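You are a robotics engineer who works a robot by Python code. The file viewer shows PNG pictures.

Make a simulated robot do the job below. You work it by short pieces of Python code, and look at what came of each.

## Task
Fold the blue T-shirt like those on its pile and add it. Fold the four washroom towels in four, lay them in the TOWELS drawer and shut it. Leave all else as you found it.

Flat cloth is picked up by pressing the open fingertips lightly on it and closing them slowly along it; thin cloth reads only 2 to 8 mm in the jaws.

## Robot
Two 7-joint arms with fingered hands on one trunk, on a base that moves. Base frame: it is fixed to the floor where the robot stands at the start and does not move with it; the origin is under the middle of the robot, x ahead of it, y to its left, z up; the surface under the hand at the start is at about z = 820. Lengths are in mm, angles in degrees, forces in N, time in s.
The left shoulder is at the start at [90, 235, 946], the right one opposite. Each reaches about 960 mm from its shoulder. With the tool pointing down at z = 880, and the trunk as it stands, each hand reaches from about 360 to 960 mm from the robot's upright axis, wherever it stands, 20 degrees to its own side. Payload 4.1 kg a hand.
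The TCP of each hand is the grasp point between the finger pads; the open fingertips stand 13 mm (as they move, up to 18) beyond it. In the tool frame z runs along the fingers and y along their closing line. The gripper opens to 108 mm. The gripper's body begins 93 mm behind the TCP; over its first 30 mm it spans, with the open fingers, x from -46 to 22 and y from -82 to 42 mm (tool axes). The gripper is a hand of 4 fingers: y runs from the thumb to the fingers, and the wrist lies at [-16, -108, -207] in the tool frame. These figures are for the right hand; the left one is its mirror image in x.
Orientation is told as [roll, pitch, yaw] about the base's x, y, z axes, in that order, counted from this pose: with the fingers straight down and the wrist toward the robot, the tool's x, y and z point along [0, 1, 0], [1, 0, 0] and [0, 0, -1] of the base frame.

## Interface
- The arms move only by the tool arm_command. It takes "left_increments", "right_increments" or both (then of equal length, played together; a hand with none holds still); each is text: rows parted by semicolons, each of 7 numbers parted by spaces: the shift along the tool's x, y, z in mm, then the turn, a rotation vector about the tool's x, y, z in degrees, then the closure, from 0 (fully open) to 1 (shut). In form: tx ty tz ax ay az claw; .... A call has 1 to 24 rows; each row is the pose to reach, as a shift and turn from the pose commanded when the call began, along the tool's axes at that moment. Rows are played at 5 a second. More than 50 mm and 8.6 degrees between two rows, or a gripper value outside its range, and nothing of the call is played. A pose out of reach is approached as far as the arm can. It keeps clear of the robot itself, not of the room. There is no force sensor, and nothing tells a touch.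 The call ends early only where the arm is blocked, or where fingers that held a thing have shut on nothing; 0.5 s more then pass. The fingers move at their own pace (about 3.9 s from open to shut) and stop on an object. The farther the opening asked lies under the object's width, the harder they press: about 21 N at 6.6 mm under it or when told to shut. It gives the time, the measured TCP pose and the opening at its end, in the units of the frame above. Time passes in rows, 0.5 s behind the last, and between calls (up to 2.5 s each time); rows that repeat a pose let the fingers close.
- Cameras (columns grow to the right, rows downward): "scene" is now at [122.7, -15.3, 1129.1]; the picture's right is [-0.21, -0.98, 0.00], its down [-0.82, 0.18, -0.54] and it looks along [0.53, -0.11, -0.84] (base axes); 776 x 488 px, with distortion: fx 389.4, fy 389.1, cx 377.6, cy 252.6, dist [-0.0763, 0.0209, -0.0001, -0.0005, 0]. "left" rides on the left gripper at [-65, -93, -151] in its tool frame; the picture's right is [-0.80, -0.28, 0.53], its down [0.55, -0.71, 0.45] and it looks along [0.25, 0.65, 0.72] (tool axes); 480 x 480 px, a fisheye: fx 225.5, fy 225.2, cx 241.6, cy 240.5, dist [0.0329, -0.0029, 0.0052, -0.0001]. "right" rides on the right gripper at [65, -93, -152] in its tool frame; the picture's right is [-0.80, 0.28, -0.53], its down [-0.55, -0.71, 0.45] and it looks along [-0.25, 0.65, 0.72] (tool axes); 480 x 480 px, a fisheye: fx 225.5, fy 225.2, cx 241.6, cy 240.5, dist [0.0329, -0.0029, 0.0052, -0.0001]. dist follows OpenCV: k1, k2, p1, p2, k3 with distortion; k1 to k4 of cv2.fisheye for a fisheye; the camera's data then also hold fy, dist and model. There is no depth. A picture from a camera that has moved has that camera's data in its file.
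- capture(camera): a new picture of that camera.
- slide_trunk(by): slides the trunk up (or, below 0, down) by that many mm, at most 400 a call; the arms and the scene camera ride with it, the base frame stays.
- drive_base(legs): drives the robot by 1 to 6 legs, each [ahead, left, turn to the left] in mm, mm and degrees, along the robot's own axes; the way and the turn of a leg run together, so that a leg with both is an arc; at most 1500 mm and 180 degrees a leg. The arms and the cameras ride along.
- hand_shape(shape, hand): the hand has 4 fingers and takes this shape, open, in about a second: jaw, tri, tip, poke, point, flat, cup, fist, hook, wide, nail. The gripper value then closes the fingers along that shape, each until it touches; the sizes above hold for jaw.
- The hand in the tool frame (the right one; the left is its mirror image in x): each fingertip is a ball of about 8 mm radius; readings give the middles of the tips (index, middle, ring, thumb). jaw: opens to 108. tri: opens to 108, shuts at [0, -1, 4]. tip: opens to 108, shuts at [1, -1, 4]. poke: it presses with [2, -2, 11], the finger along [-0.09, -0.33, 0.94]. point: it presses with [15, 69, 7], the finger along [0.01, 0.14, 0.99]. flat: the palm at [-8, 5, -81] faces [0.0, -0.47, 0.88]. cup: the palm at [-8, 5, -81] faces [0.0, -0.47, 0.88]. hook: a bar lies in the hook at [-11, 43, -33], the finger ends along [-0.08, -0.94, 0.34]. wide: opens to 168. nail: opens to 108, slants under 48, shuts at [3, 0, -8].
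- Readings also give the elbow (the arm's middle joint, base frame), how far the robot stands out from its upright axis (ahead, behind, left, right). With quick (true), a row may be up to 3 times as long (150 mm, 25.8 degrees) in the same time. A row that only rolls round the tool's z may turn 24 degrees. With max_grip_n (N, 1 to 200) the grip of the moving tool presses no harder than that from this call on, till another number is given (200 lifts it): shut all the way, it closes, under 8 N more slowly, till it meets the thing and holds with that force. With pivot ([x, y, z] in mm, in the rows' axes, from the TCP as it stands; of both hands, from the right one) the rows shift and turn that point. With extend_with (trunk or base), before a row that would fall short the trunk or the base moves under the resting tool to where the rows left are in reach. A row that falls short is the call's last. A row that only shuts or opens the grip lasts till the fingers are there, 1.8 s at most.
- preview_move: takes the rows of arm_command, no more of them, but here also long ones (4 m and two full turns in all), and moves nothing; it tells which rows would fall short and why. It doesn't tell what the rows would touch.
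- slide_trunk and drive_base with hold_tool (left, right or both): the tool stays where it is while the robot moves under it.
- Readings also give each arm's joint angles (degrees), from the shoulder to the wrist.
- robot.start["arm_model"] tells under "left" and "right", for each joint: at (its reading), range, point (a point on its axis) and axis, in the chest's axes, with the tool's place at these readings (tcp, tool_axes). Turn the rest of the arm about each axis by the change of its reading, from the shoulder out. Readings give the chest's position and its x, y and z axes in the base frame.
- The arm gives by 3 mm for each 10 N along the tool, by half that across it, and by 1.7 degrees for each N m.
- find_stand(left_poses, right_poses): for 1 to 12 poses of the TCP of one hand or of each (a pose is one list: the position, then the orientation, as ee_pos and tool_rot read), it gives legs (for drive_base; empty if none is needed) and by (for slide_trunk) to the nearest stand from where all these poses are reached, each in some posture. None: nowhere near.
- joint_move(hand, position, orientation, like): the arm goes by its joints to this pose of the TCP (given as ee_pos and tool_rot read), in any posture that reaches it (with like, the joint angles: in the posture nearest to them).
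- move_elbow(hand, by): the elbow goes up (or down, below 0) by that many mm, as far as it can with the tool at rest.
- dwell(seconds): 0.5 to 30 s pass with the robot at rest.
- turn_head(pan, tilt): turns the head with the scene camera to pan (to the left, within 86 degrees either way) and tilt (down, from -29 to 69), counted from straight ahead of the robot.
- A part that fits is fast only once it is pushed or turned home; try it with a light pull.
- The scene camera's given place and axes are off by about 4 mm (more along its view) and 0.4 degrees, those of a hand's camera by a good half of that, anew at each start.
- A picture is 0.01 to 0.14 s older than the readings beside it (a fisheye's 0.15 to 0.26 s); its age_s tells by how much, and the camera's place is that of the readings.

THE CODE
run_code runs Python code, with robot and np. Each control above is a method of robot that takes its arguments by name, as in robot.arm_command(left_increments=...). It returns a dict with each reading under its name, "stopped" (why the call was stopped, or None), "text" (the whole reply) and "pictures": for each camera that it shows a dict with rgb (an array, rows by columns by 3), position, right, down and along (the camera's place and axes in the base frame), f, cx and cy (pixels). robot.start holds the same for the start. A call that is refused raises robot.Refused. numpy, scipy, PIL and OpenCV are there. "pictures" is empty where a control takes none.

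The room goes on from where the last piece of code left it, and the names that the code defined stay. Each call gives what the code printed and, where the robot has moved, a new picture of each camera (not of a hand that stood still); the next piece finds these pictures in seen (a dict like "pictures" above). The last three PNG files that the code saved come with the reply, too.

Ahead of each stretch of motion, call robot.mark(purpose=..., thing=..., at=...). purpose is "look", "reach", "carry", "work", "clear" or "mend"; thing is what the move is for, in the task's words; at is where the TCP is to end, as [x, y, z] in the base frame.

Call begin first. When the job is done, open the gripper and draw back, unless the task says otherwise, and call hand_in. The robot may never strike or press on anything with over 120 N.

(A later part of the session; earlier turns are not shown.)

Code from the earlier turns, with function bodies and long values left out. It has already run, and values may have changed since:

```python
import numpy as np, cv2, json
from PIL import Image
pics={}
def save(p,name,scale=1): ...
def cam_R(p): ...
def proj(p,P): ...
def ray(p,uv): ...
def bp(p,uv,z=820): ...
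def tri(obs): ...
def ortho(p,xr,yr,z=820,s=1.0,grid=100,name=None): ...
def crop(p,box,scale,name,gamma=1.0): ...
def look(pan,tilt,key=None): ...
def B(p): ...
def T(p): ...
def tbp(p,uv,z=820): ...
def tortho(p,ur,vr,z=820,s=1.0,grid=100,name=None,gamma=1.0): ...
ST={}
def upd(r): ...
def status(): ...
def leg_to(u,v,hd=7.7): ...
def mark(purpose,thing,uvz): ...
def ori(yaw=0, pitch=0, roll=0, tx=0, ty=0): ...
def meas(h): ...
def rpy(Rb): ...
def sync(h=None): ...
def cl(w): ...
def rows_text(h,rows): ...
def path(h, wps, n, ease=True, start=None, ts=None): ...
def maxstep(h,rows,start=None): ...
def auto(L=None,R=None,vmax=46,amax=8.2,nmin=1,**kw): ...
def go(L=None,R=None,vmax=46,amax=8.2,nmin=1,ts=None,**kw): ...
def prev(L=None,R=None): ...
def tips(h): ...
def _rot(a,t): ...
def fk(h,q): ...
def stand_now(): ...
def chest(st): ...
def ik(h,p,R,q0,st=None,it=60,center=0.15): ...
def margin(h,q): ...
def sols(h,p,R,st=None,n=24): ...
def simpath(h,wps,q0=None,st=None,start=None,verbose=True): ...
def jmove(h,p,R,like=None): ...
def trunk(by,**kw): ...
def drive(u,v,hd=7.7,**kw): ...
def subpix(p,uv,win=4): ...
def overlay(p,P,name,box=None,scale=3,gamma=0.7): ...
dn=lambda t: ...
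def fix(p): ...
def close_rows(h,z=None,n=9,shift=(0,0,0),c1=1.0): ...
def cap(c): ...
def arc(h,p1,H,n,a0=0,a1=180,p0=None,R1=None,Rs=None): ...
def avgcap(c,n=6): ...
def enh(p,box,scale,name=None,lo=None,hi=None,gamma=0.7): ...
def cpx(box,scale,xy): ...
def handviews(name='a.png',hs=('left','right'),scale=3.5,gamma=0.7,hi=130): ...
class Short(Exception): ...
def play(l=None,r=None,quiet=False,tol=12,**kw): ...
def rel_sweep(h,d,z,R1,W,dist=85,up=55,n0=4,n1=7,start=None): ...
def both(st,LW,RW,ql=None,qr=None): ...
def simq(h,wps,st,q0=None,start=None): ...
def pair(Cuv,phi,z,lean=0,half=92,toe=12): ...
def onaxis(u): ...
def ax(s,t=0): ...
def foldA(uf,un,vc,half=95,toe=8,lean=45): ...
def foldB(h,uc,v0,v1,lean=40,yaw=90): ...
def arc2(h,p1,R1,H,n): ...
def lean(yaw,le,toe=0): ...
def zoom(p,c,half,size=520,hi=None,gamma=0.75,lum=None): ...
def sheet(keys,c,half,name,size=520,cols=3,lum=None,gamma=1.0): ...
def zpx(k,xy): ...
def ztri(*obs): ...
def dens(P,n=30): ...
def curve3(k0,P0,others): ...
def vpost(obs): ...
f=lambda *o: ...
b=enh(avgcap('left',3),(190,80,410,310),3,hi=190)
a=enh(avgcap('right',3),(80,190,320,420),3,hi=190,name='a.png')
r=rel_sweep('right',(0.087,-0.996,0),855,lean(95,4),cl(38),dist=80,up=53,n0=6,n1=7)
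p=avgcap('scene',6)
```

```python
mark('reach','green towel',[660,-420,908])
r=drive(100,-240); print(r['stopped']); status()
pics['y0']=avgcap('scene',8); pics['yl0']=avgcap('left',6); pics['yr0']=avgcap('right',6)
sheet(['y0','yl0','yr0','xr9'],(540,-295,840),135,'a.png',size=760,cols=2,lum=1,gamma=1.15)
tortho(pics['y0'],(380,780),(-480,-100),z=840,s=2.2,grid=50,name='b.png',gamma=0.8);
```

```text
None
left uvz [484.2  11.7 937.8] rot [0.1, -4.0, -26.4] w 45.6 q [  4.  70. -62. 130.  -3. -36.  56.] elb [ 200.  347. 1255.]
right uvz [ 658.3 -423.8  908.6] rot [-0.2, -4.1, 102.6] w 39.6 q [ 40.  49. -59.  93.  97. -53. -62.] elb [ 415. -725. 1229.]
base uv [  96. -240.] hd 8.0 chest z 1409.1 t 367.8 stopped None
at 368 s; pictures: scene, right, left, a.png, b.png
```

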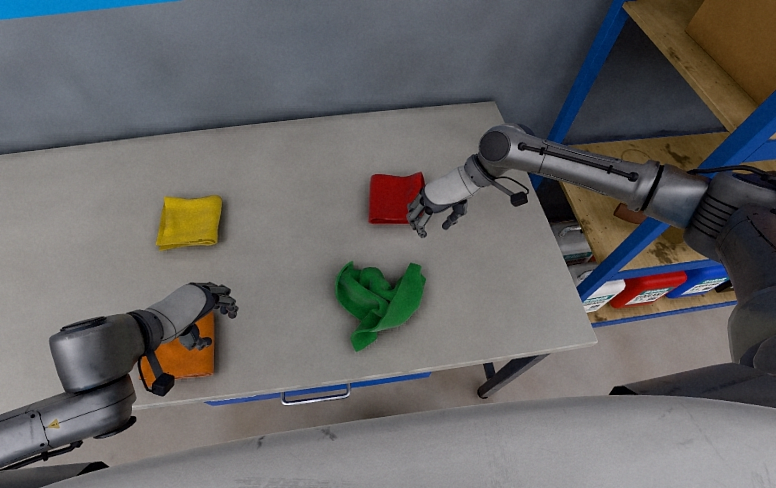

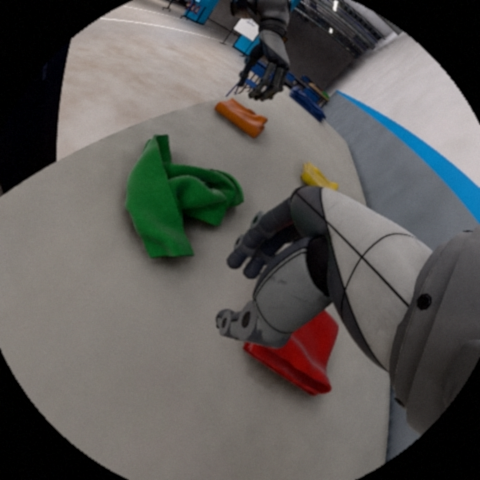

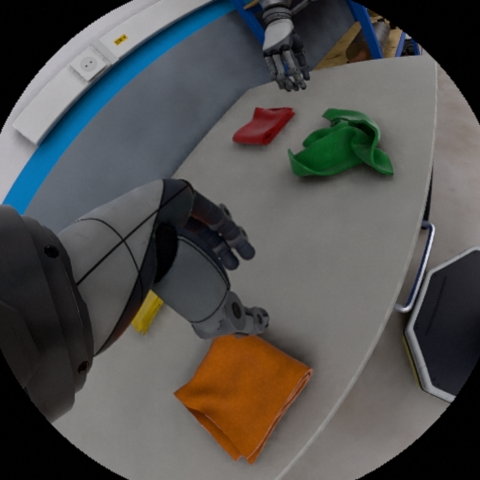

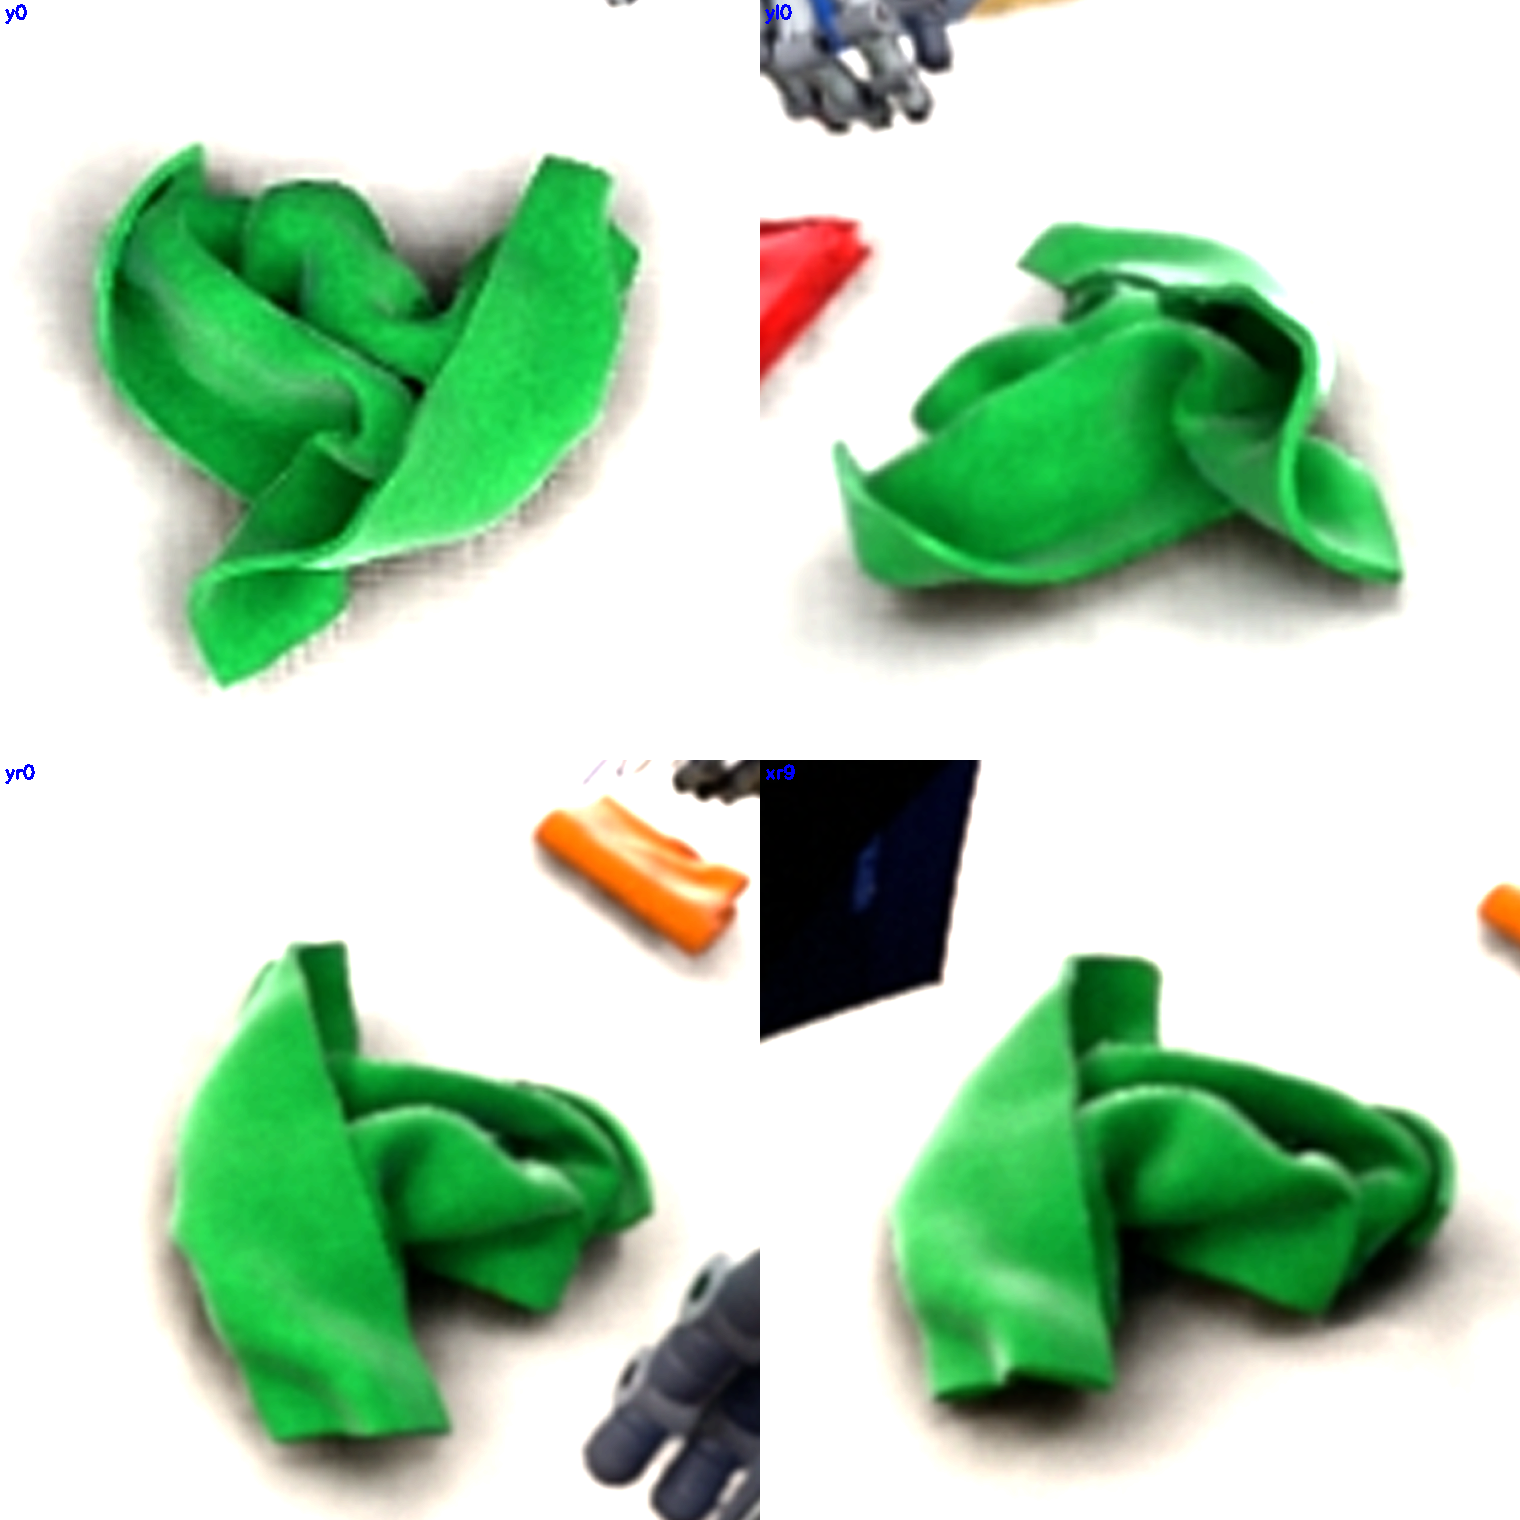

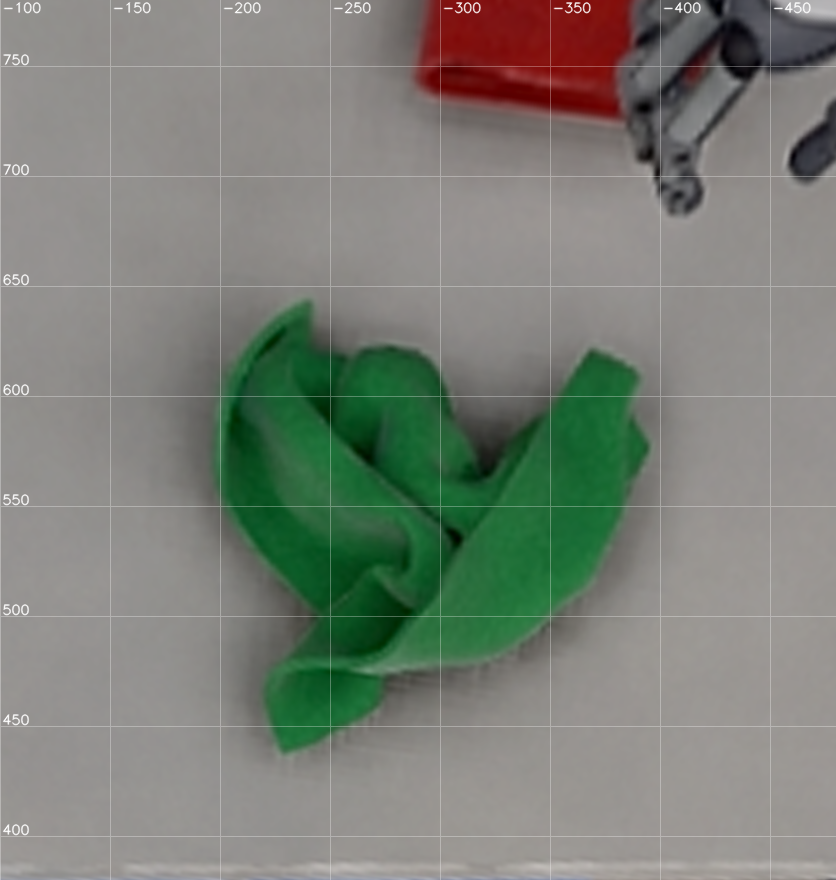

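```python
print('A',ztri(('y0',(222,688)),('yl0',(1402,577))))
print('B',ztri(('y0',(547,156)),('yl0',(1018,264)),('yr0',(450,1430))))
print('B2',ztri(('y0',(612,176)),('yl0',(1055,227)),('yr0',(340,1432))))
print('B3',ztri(('y0',(640,256)),('yr0',(275,1440))))
print('C',ztri(('y0',(200,146)),('yl0',(838,442)),('yr0',(652,1215))))
print('A-right',ztri(('y0',(345,605)),('yl0',(1362,468))))
ye=[(222,688),(200,640),(192,605),(215,575),(280,565),(335,545),(370,495),(410,425),(450,355),(490,275),(520,215),(547,156)]
le=[(1402,577),(1360,570),(1315,545),(1292,510),(1288,460),(1298,410),(1310,370),(1300,335),(1265,300),(1220,288),(1160,283),(1110,275),(1065,290),(1018,264)]
re=[(345,945),(295,945),(303,1000),(330,1070),(350,1140),(378,1210),(402,1280),(412,1350),(450,1430)]
E=curve3('y0',ye[:6],[('yl0',le)]); E2=curve3('y0',ye[5:],[('yl0',le),('yr0',re)])
E=np.vstack([E[:-1],E2]); print(np.cumsum(np.linalg.norm(np.diff(E,axis=0),axis=1)).round(0))
```

```text
A (array([ 441., -228.,  828.]), array([0.4, 0.4]))
B (array([ 619., -372.,  839.]), array([3.5, 1.7, 2.4]))
B2 (array([ 602., -393.,  844.]), array([ 5.7,  4.7, 10.4]))
B3 (array([ 582., -400.,  822.]), array([2.6, 2.6]))
C (array([ 634., -244.,  853.]), array([3.2, 2.2, 2.1]))
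A-right (array([ 463., -273.,  827.]), array([1.3, 1.3]))
(222, 688) [ 441. -228.  828.] 0.2
(200, 640) [ 455. -223.  838.] 0.1
(192, 605) [ 464. -222.  849.] 0.2
(215, 575) [ 467. -231.  867.] 0.3
(280, 565) [ 478. -252.  838.] 0.1
(335, 545) [ 471. -271.  870.] 0.0
(335, 545) [ 472. -271.  869.] 0.4
(370, 495) [ 483. -284.  880.] 1.1
(410, 425) [ 511. -301.  867.] 4.2
(450, 355) [ 538. -319.  860.] 3.0
(490, 275) [ 571. -339.  849.] 1.4
(520, 215) [ 600. -355.  835.] 3.4
(547, 156) [ 622. -369.  838.] 5.0
[ 18.  32.  53.  90. 127. 148. 183. 216. 256. 293. 318.]
at 368 s; pictures: none, as the robot has not moved
```

```python
RL=lean(38,0); RR=lean(57,-14)
pl=np.array([456,-232,833.]); pr=np.array([601,-379,841.])
L=[([470,-120,935],lean(0,2),cl(46)),(pl+[0,0,66],RL,cl(48))]
R=[([630,-405,908],lean(76,-5),cl(46)),(pr+[0,0,44],RR,cl(52))]
print(simq('left',[w[:2] for w in L]+[(pl,RL)],stand_now()),simq('right',[w[:2] for w in R]+[(pr,RR)],stand_now()))
r=prev([L[0][:2],L[1][:2],(pl,RL)],[R[0][:2],R[1][:2],(pr,RR)])
if 'every row is in reach' in r['text']:
    mark('reach','green towel',pr+[0,0,44])
    go(L,R,vmax=42)
    pics['y1']=avgcap('scene',4); pics['yl1']=avgcap('left',6); pics['yr1']=avgcap('right',6)
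    sheet(['yl1','yr1'],(535,-305,840),170,'a.png',size=760,cols=2,lum=1,gamma=1.1)
```

```text
(0, 15) (0, 35)
every row is in reach
left fingertips at the last pose, as now bent (base frame): [[511.0, -152.0, 829.0], [498.0, -139.0, 829.0], [485.0, -127.0, 832.0], [459.0, -188.0, 830.0]]
right fingertips at the last pose, as now bent (base frame): [[648.0, -269.0, 831.0], [666.0, -276.0, 831.0], [683.0, -283.0, 835.0], [636.0, -319.0, 846.0]]
left at [ 456.2 -231.6  898.5] err [ 0.2  0.4 -0.5] ang 0.1 w 46.8 q [  -1    2  -65  105  -38 -108   92] elb [ 175.  -17. 1025.]
right at [ 600.9 -378.3  884.8] err [-0.1  0.7 -0.2] ang 0.2 w 51.2 q [ 31  43 -64 110  41 -61  12] elb [ 377. -701. 1167.]
at 371 s; pictures: scene, right, left, a.png
```

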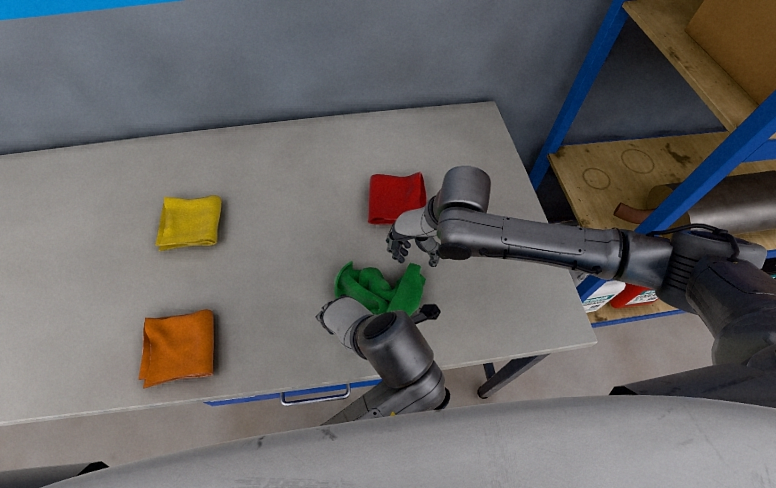

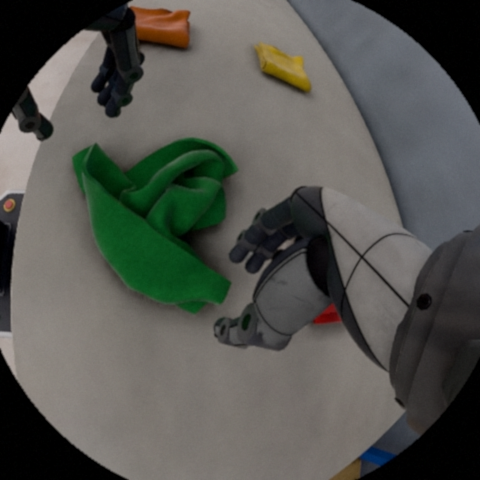

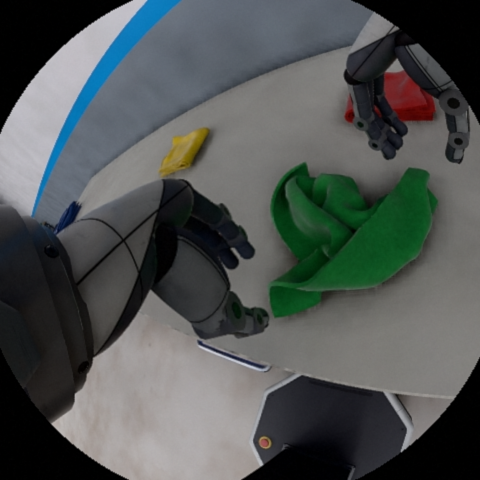

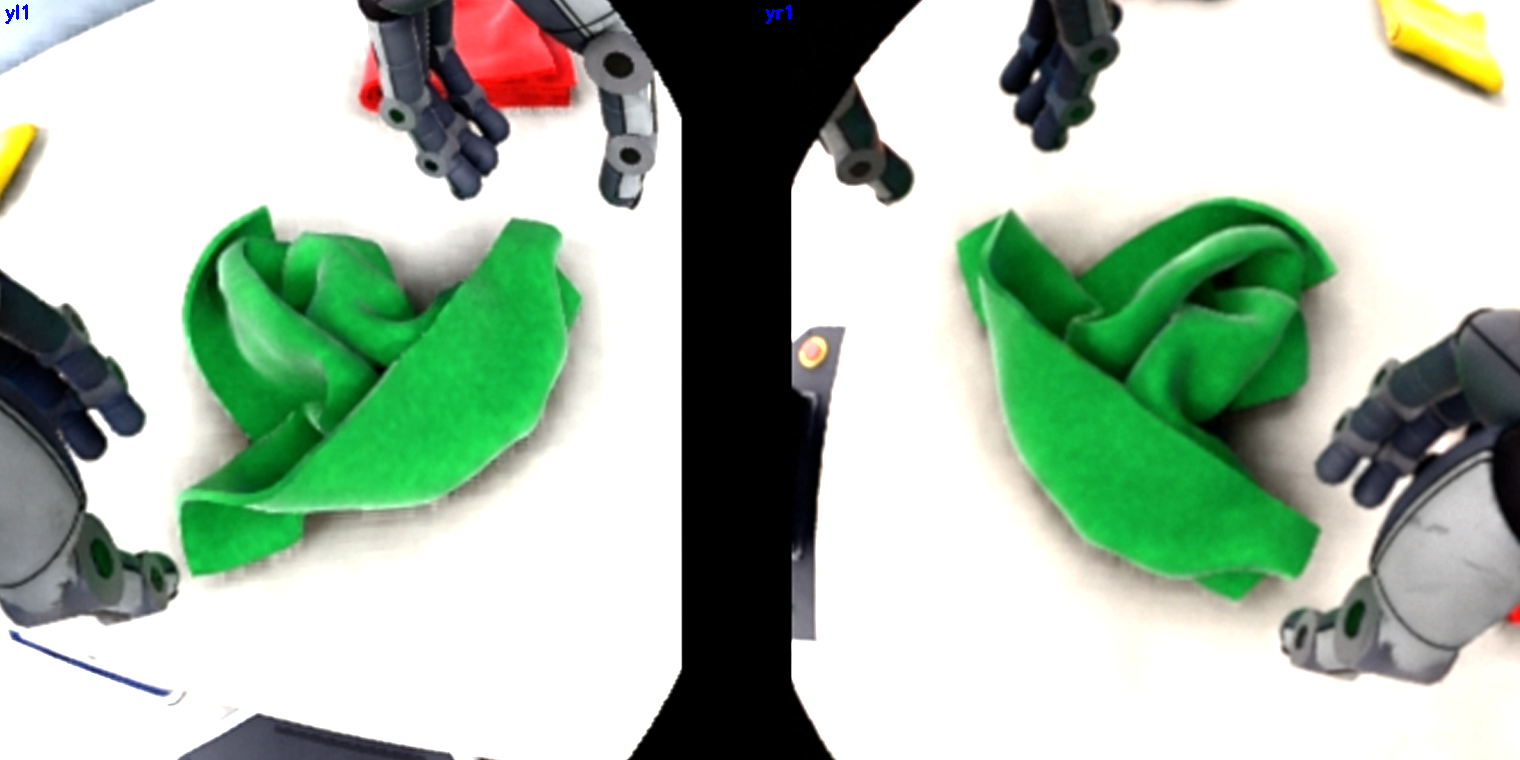

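```python
print('A',ztri(('yl1',(191,576)),('yr1',(957,243))))
print('Aloop',ztri(('yl1',(183,492)),('yr1',(1010,211))))
print('B',ztri(('yl1',(512,219)),('yr1',(1320,529))))
print('B2',ztri(('yl1',(561,231)),('yr1',(1298,578))))
print('B3',ztri(('yl1',(581,299)),('yr1',(1238,600))))
print('C',ztri(('yl1',(265,207)),('yr1',(1337,271))))
E=curve3('yr1',[(1320,529),(1285,503),(1250,478),(1200,440)],[('yl1',[(512,219),(490,250),(460,288),(420,335),(380,375)])])
E=curve3('yr1',[(1298,578),(1265,570),(1235,569),(1195,577)],[('yl1',[(561,231),(555,265),(562,300),(566,340),(556,380)])])
print([tbp(pics['yl1'],zpx('yl1',q),826) for q in [(191,576),(240,566),(300,543)]])
r=prev([(pl,RL)],[(pr,RR)])
```

```text
A (array([ 441., -236.,  836.]), array([2.1, 2.1]))
Aloop (array([ 471., -238.,  865.]), array([2., 2.]))
B (array([ 611., -371.,  849.]), array([1.8, 1.8]))
B2 (array([ 596., -391.,  857.]), array([1.8, 1.8]))
B3 (array([ 576., -399.,  835.]), array([1.6, 1.6]))
C (array([ 627., -247.,  861.]), array([1., 1.]))
(1320, 529) [ 611. -373.  849.] 3.3
(1285, 503) [ 584. -365.  879.] 0.2
(1250, 478) [ 571. -355.  878.] 0.2
(1200, 440) [ 554. -341.  877.] 0.1
(1298, 578) [ 611. -394.  818.] 0.9
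(1265, 570) [ 589. -389.  835.] 0.1
(1235, 569) [ 573. -387.  841.] 0.1
(1195, 577) [ 560. -390.  819.] 0.3
[array([[ 443., -229.,  826.]]), array([[ 451., -251.,  826.]]), array([[ 465., -276.,  826.]])]
every row is in reach
left fingertips at the last pose, as now bent (base frame): [[511.0, -152.0, 829.0], [498.0, -138.0, 829.0], [486.0, -126.0, 832.0], [459.0, -188.0, 830.0]]
right fingertips at the last pose, as now bent (base frame): [[651.0, -262.0, 829.0], [668.0, -271.0, 829.0], [685.0, -276.0, 833.0], [634.0, -326.0, 846.0]]
at 371 s; pictures: scene
```

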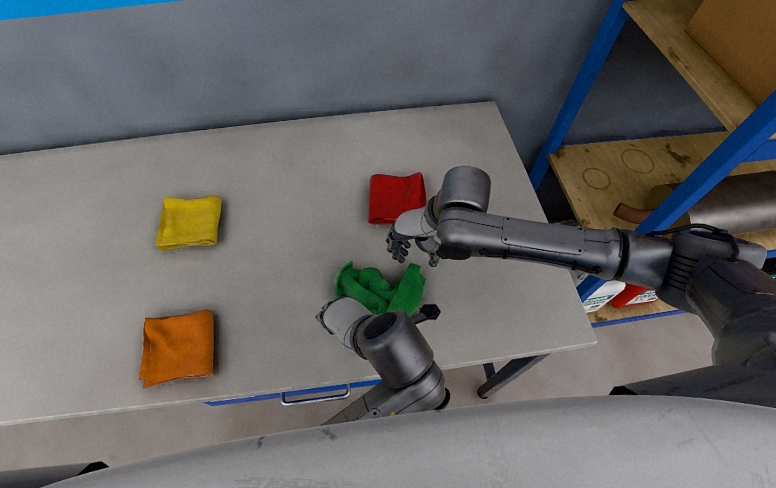

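```python
pl=np.array([460,-234,833.]); pr=np.array([597,-377,842.])
mark('reach','green towel',pr)
go([(pl,RL,cl(48))],[(pr,RR,cl(52))],nmin=5)
print(tips('left'),tips('right'))
pics['yl2']=avgcap('left',3); pics['yr2']=avgcap('right',3)
sheet(['yl2','yr2'],(535,-305,840),170,'a.png',size=760,cols=2,lum=1,gamma=1.1)
```

```text
left at [ 460.  -233.4  833. ] err [-0.   0.6  0. ] ang 0.1 w 47.2 q [ -1   3 -65  95 -36 -99  99] elb [ 174.  -10. 1025.]
right at [ 597.1 -376.7  842.1] err [0.1 0.3 0.1] ang 0.2 w 51.2 q [ 29  40 -66 104  38 -57  11] elb [ 368. -689. 1149.]
[[ 491.2 -220.4  829.3]
 [ 479.3 -207.   828.6]
 [ 468.7 -192.5  831.9]
 [ 434.1 -250.7  830.4]] [[ 606.8 -345.7  829.7]
 [ 622.3 -355.8  829.7]
 [ 638.8 -364.4  834.4]
 [ 581.5 -406.5  847.6]]
at 373 s; pictures: scene, right, left, a.png
```

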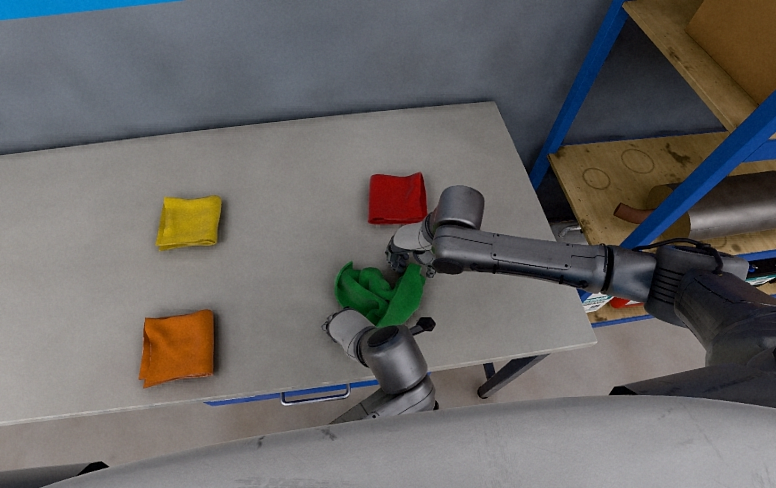

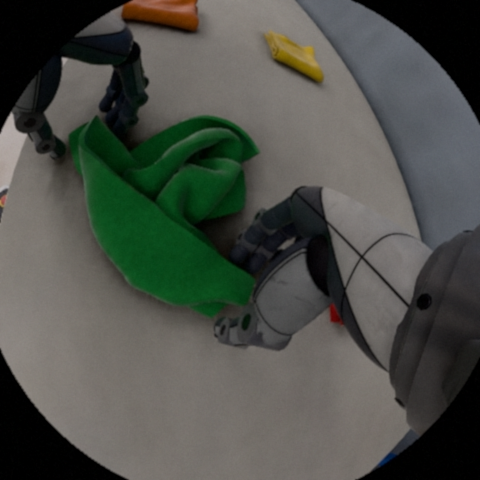

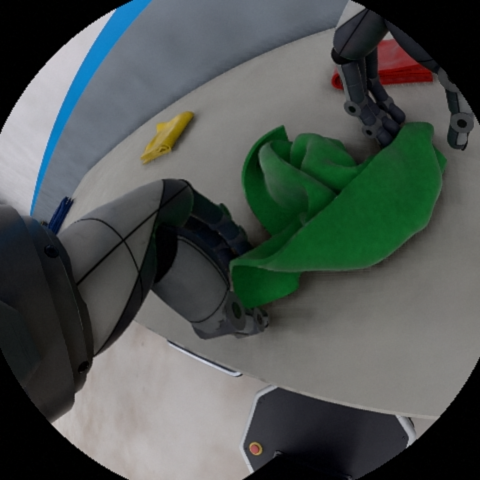

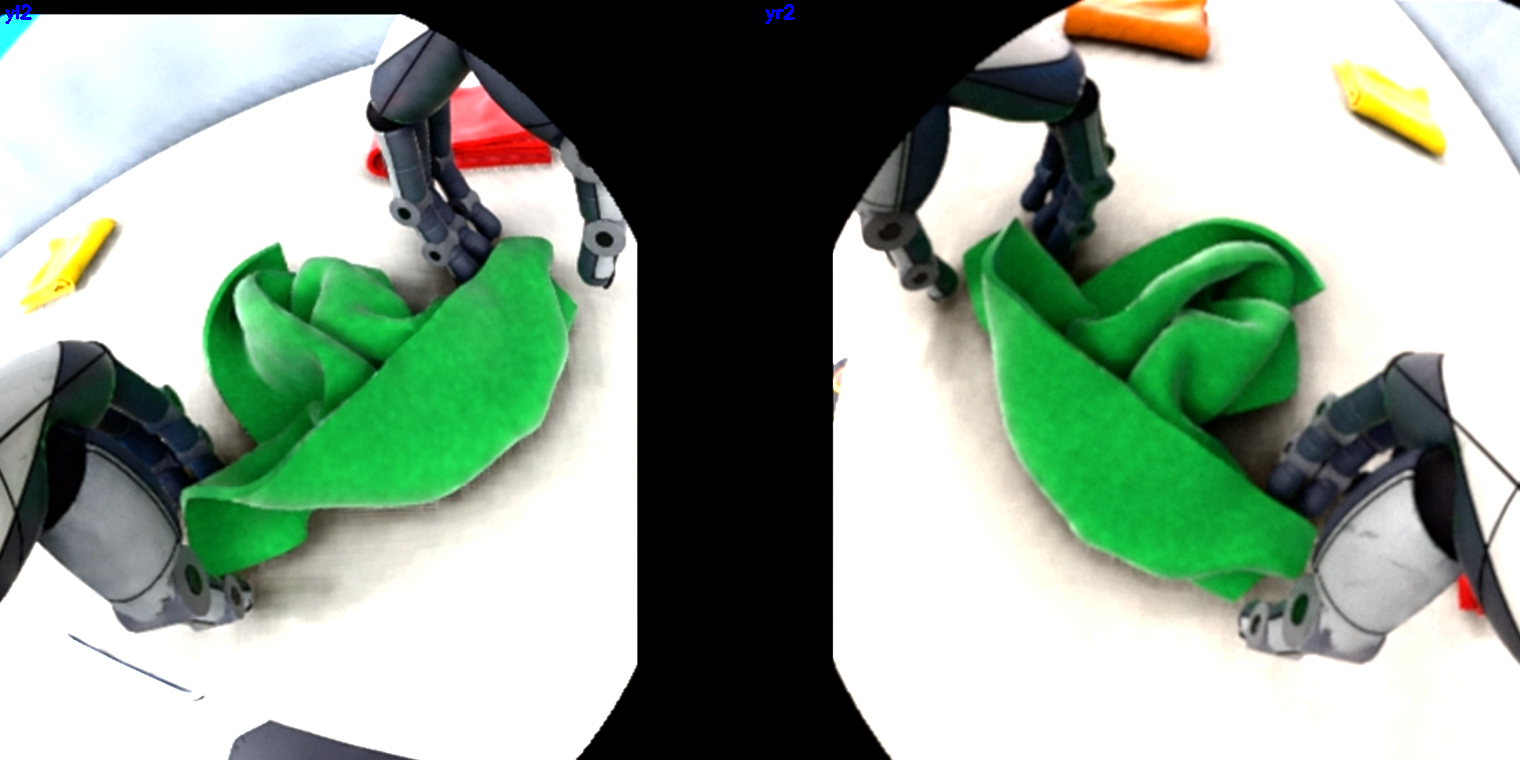

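```python
mark('work','green towel',[594,-376,840])
l=close_rows('left',832,14,(0,-3,0)); r=close_rows('right',None,14,(-3,1,-2))
play(l,r)
print(ST['left_fingertips'],ST['right_fingertips'])
pics['yl2']=avgcap('left',3); pics['yr2']=avgcap('right',3)
sheet(['yl2','yr2'],(535,-305,840),170,'a.png',size=760,cols=2,lum=1,gamma=1.1)
```

```text
left at [ 460.2 -236.6  832.5] err [0.2 0.4 0.5] ang 0.1 w 6.8 q [ -1   3 -65  94 -36 -99 100] elb [ 175.  -13. 1025.]
right at [ 594.1 -375.2  840.6] err [0.1 0.8 0.6] ang 0.2 w 7.2 q [ 28  40 -66 104  38 -57  11] elb [ 366. -688. 1147.]
[[-9.4, 11.4, 4.3], [10.4, 10.0, 3.8], [27.1, 7.1, 1.3], [-1.2, -1.8, 1.2]] [[9.4, 10.8, 4.1], [-11.0, 6.6, 1.4], [-26.5, 7.5, -0.4], [2.3, -1.5, 0.8]]
at 377 s; pictures: scene, right, left, a.png
```

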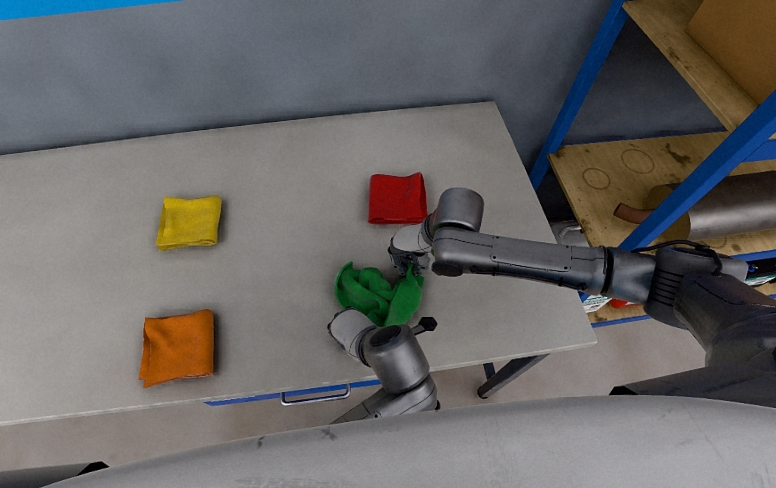

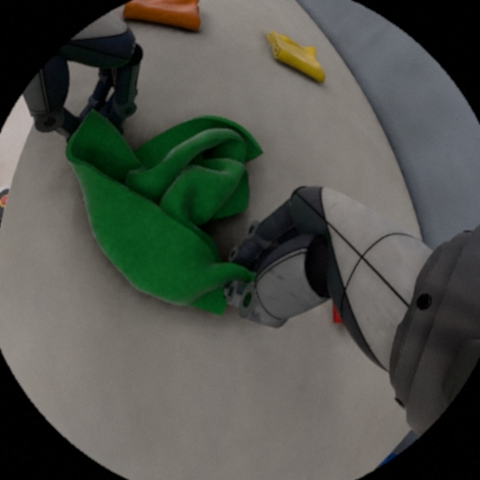

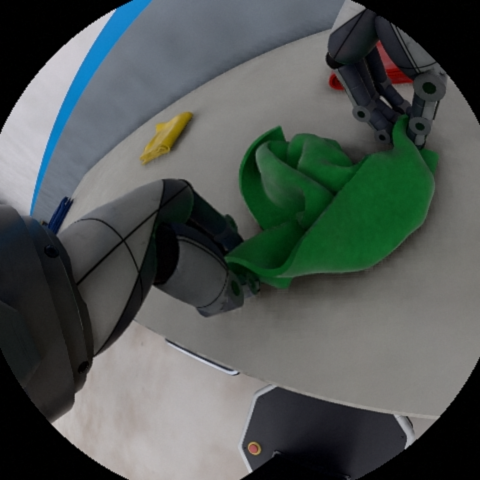

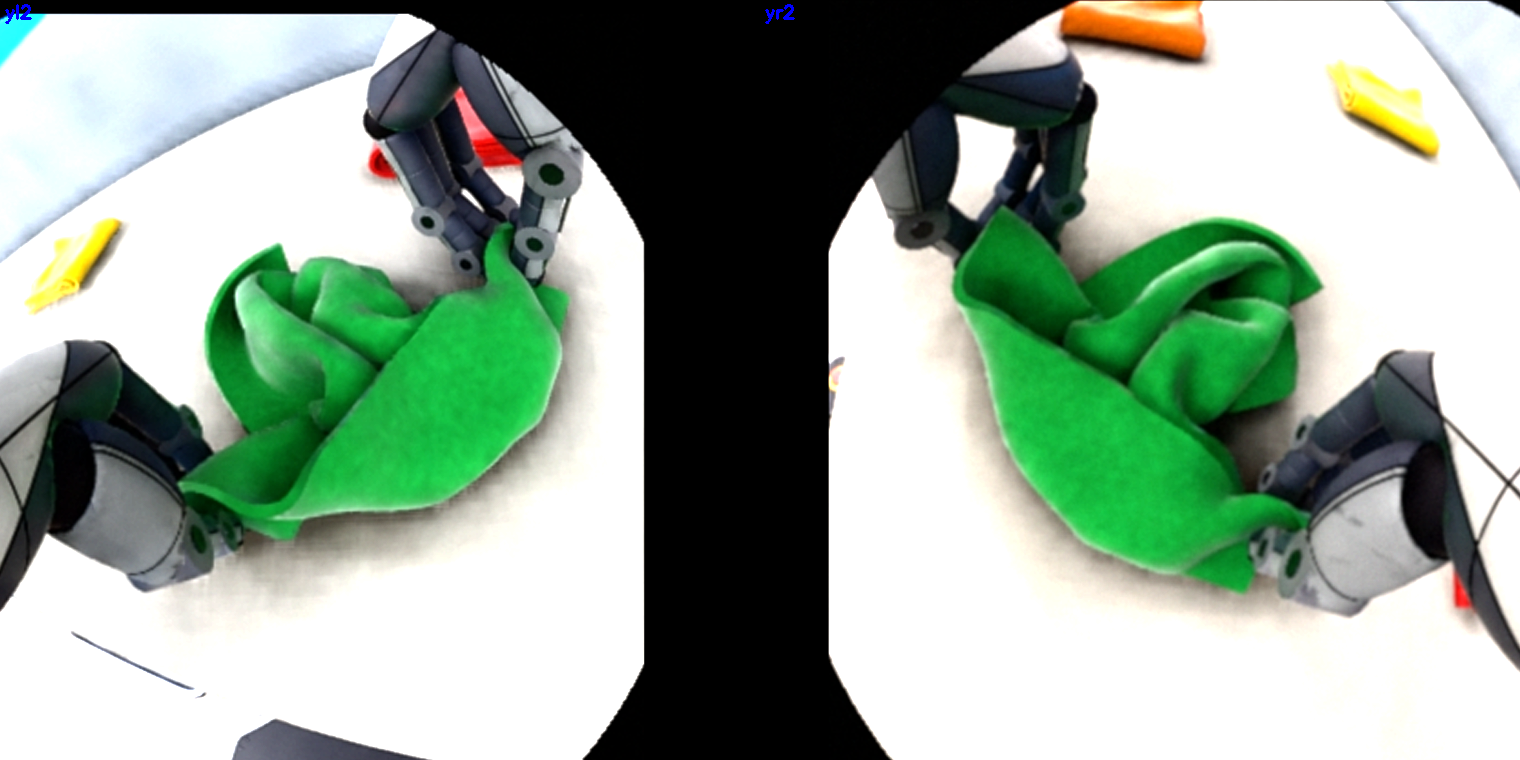

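```python
L=[([480,-195,900],lean(24,6)),([585,-105,1020],lean(6,13)),([690,-64,1118],lean(-2,16))]
R=[([600,-362,905],lean(42,-5)),([645,-322,1020],lean(18,8)),([690,-290,1118],lean(3,16))]
ql,_=simpath('left',L,st=stand_now()); qr,_=simpath('right',R,st=stand_now())
l,r=auto(L,R,vmax=32,ts=[0.27,0.66,1.0]); print(len(l),[round(np.linalg.norm(a[0]-b[0])) for a,b in zip(l,r)])
rr=prev([w[:2] for w in l],[w[:2] for w in r])
```

```text
left [ 480 -195  900] [ -6   7 -60 108 -43 -92  78] err 0 marg 20 elb [ 144.   17. 1026.]
   left [ 585 -105 1020] [  1  14 -41 127 -26 -85  46] err 0 marg 17 elb [ 198.   72. 1034.]
   left [ 690  -64 1118] [ 18  20 -27 127  -3 -88  36] err 0 marg 16 elb [ 316.  107. 1072.]
   right [ 600 -362  905] [ 22  41 -58 114  26 -59  28] err 0 marg 30 elb [ 331. -700. 1137.]
   right [ 645 -322 1020] [ 23  32 -52 122   4 -77  51] err 0 marg 22 elb [ 341. -647. 1108.]
   right [ 690 -290 1118] [ 32  21 -50 121  -6 -94  59] err 0 marg 21 elb [ 400. -573. 1113.]
18 [195, 197, 200, 202, 205, 208, 211, 215, 218, 222, 224, 225, 226, 227, 227, 227, 226, 226]
every row is in reach
left fingertips at the last pose, as now bent (base frame): [[705.0, 22.0, 1117.0], [701.0, 41.0, 1118.0], [697.0, 57.0, 1119.0], [690.0, 28.0, 1118.0]]
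right fingertips at the last pose, as now bent (base frame): [[732.0, -182.0, 1117.0], [730.0, -204.0, 1119.0], [734.0, -219.0, 1120.0], [720.0, -193.0, 1118.0]]
at 377 s; pictures: scene
```

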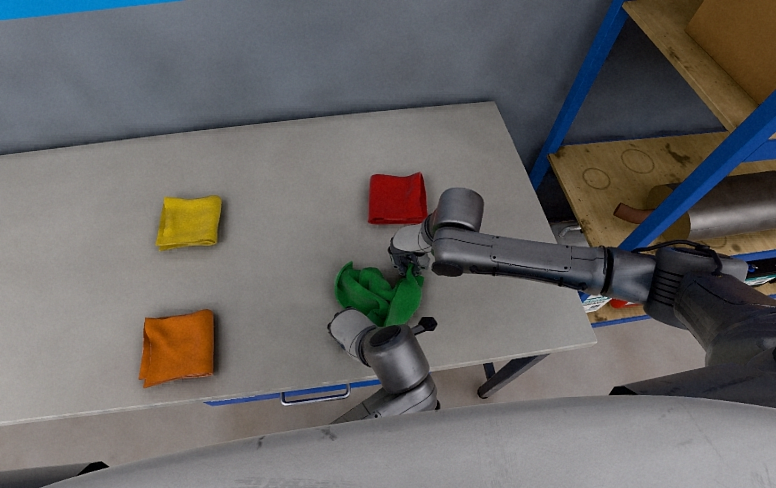

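```python
mark('work','green towel',[690,-290,1118])
play(l,r)
pics['y3']=avgcap('scene',3); pics['yl3']=avgcap('left',4); pics['yr3']=avgcap('right',4)
Image.fromarray(np.hstack([enh(pics['yl3'],(200,100,480,400),2.7,hi=170),enh(pics['yr3'],(0,100,280,400),2.7,hi=170)])).save('a.png')
print(ST['left_fingertips'],ST['right_fingertips'])
```

```text
left at [ 690.   -62.9 1117.6] err [-0.   1.1 -0.4] ang 0.3 w 4.0 q [ 25  40 -43 130   2 -85  60] elb [ 352.  213. 1146.]
right at [ 690.2 -289.2 1118.6] err [0.2 0.8 0.6] ang 0.3 w 1.6 q [ 31  20 -49 122  -8 -94  56] elb [ 396. -566. 1106.]
[[-9.2, 12.1, 4.3], [10.4, 10.0, 3.8], [27.0, 6.1, 1.0], [-3.5, 0.3, 1.2]] [[8.1, 11.4, 5.0], [-10.7, 3.4, 1.1], [-26.6, 3.2, -0.4], [2.3, -0.6, 1.1]]
at 385 s; pictures: scene, right, left, a.png
```

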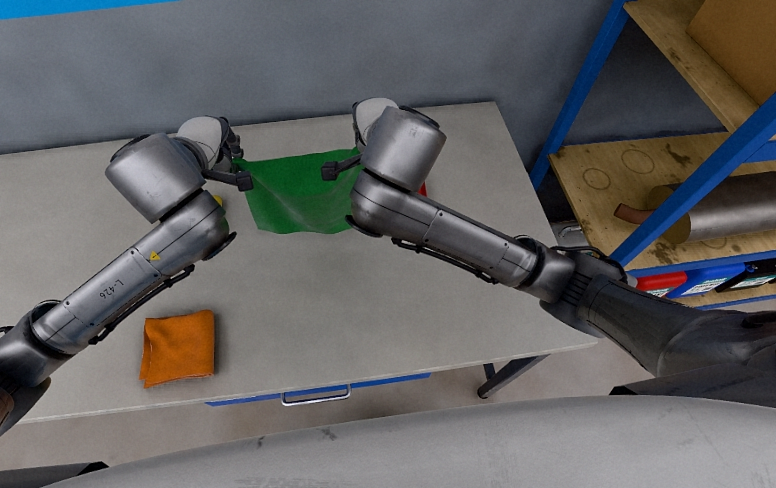

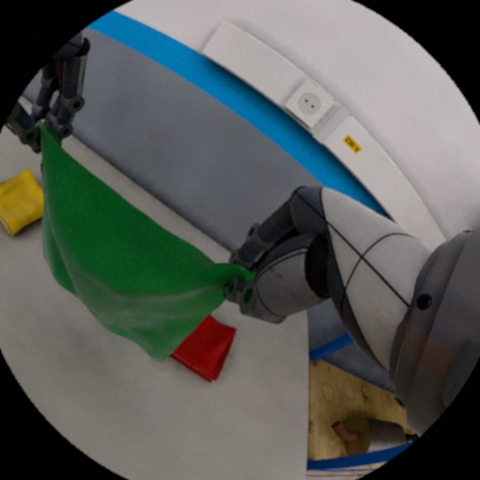

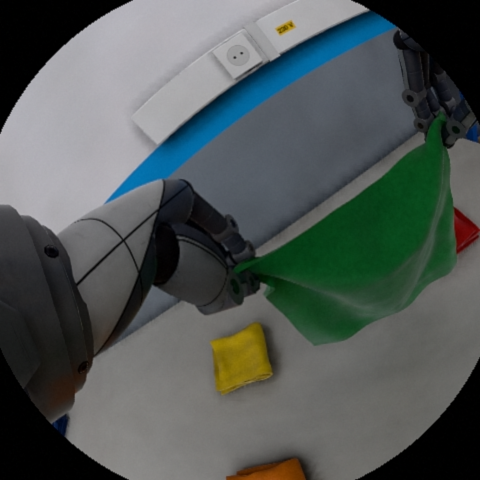

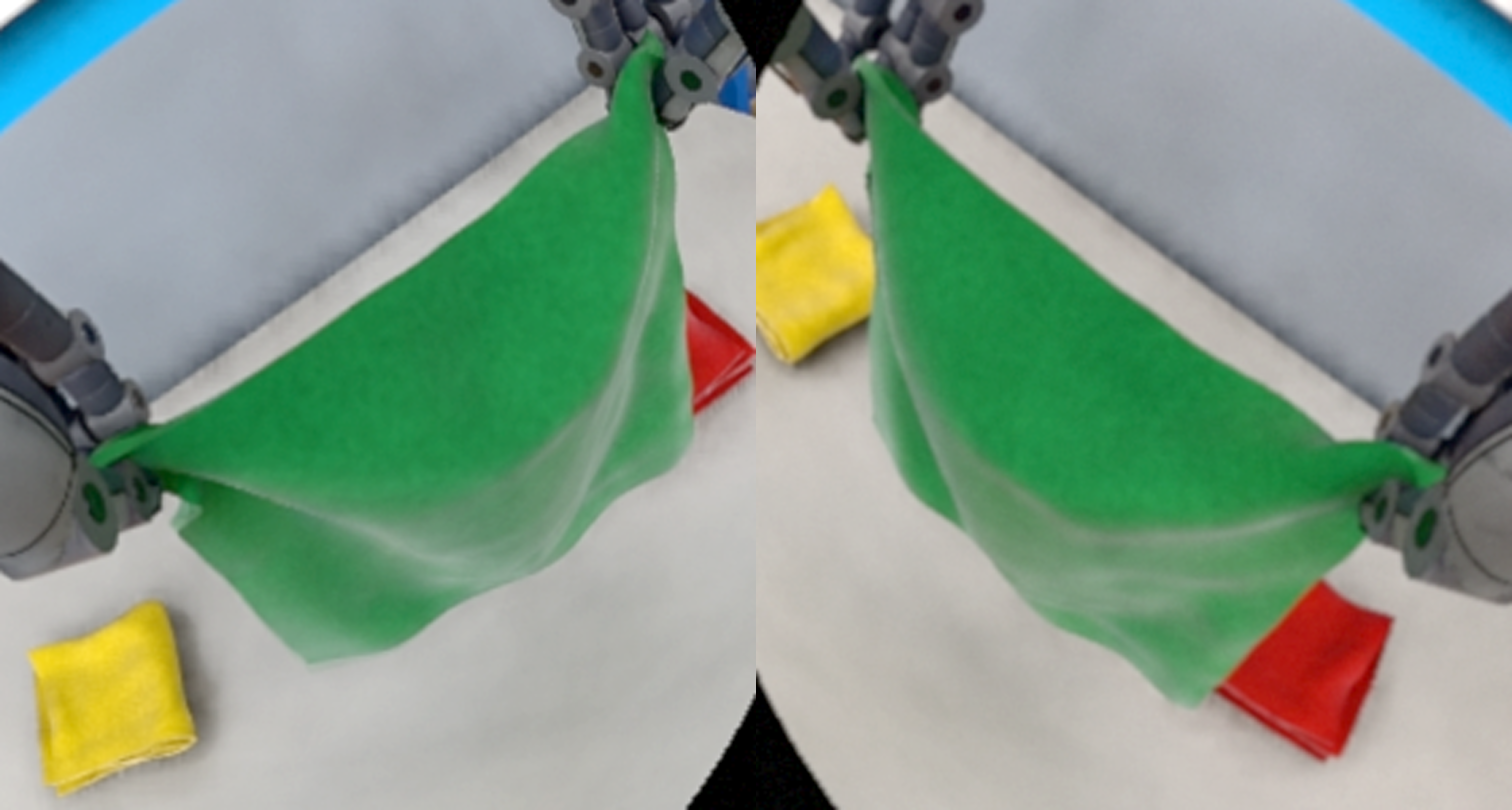

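```python
f=lambda *o:(lambda X:(T(X[0]).round(1),X[1]))(tri([(pics[k],uv) for k,uv in o]))
lp=lambda x,y:(200+x/2.7,100+y/2.7); rp=lambda x,y:((x-756)/2.7,100+y/2.7)
print('BL',f(('yl3',lp(308,663)),('yr3',rp(873,418)),('y3',(258,229))))
print('BR',f(('yl3',lp(693,440)),('yr3',rp(1198,709))))
le=dens([lp(*q) for q in [(160,425),(240,378),(330,322),(420,262),(500,200),(560,148),(607,118)]]); re=[rp(*q) for q in [(920,125),(1000,190),(1080,255),(1160,315),(1240,372),(1300,410),(1340,440)]]
out=[]
for q in re:
    o=pics['yr3']['position']; d=ray(pics['yr3'],q)[0]; ts=np.arange(100,450,1.); X=o+np.outer(ts,d); uv=proj(pics['yl3'],X); e=np.nan_to_num(np.min(np.linalg.norm(uv[:,None]-le[None],axis=2),1),nan=999)
    print(T(X[np.argmin(e)]).round(0),e.min().round(1))
enh(pics['y3'],(200,110,440,280),4,name='a.png',hi=200);
```

```text
BL (array([724.5, -44.6, 887.5]), array([2.3, 1.9, 1.9]))
BR (array([ 688.7, -306.1,  904. ]), array([2.2, 2.2]))
[ 631. -153. 1174.] 4.1
[ 652. -161. 1157.] 4.2
[ 681. -173. 1132.] 4.9
[ 724. -190. 1095.] 4.7
[ 806. -223. 1027.] 4.2
[ 894. -271.  956.] 2.9
[ 693. -263. 1123.] 3.7
at 385 s; pictures: a.png
```

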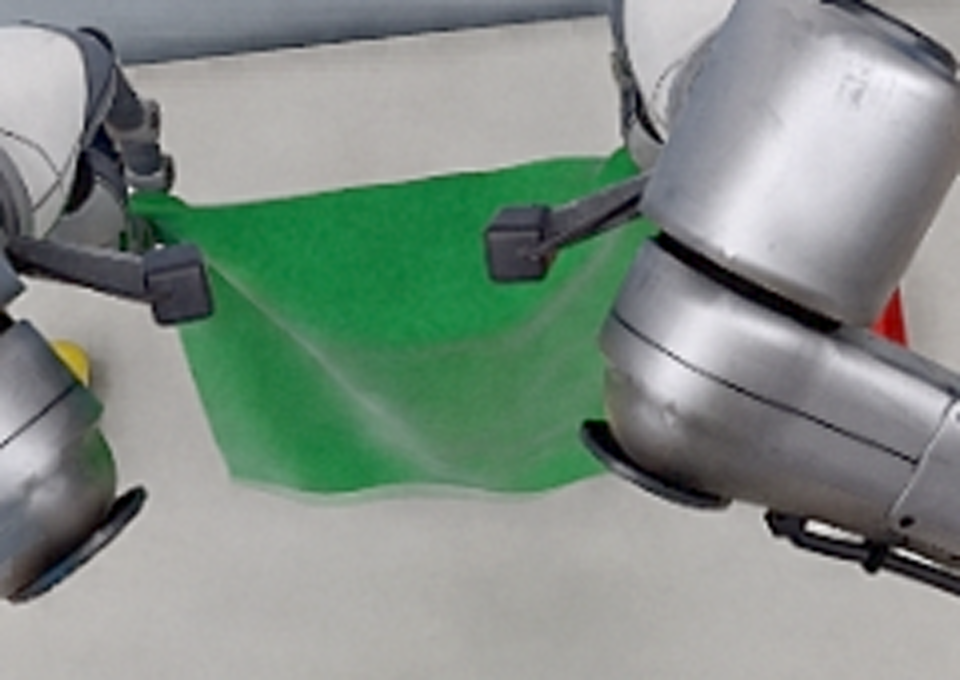

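```python
L=[([712,-60,1066],lean(-2,16)),([640,-58,992],lean(-2,22)),([548,-57,905],lean(-2,30)),([472,-57,853],lean(-2,34))]
R=[([716,-290,1066],lean(3,16)),([642,-291,992],lean(3,22)),([548,-291,905],lean(3,30)),([472,-291,853],lean(3,34))]
s=simq('left',L,stand_now()),simq('right',R,stand_now()); print(s); assert max(s[0][0],s[1][0])<3
mark('work','green towel',[472,-291,853])
l,r=auto(L,R,vmax=28); print(len(l))
play(l,r)
p=avgcap('scene',3); pics['y4']=p; tortho(p,(350,800),(-420,60),z=824,s=1.8,grid=50,name='b.png',gamma=0.8)
Image.fromarray(np.hstack([enh(avgcap('left',3),(200,100,480,400),2.7,hi=170),enh(avgcap('right',3),(0,100,280,400),2.7,hi=170)])).save('a.png')
```

```text
((0, 23), (0, 31))
18
left at [471.4 -56.3 852.8] err [-0.6  0.7 -0.2] ang 0.2 w 4.4 q [-19  34 -48 100 -85 -42 112] elb [  56.  188. 1094.]
right at [ 471.9 -289.9  853.5] err [-0.1  1.1  0.5] ang 0.4 w 1.6 q [ -4  25 -72  95 -74 -63 104] elb [ 149. -616. 1050.]
at 390 s; pictures: scene, right, left, b.png, a.png
```

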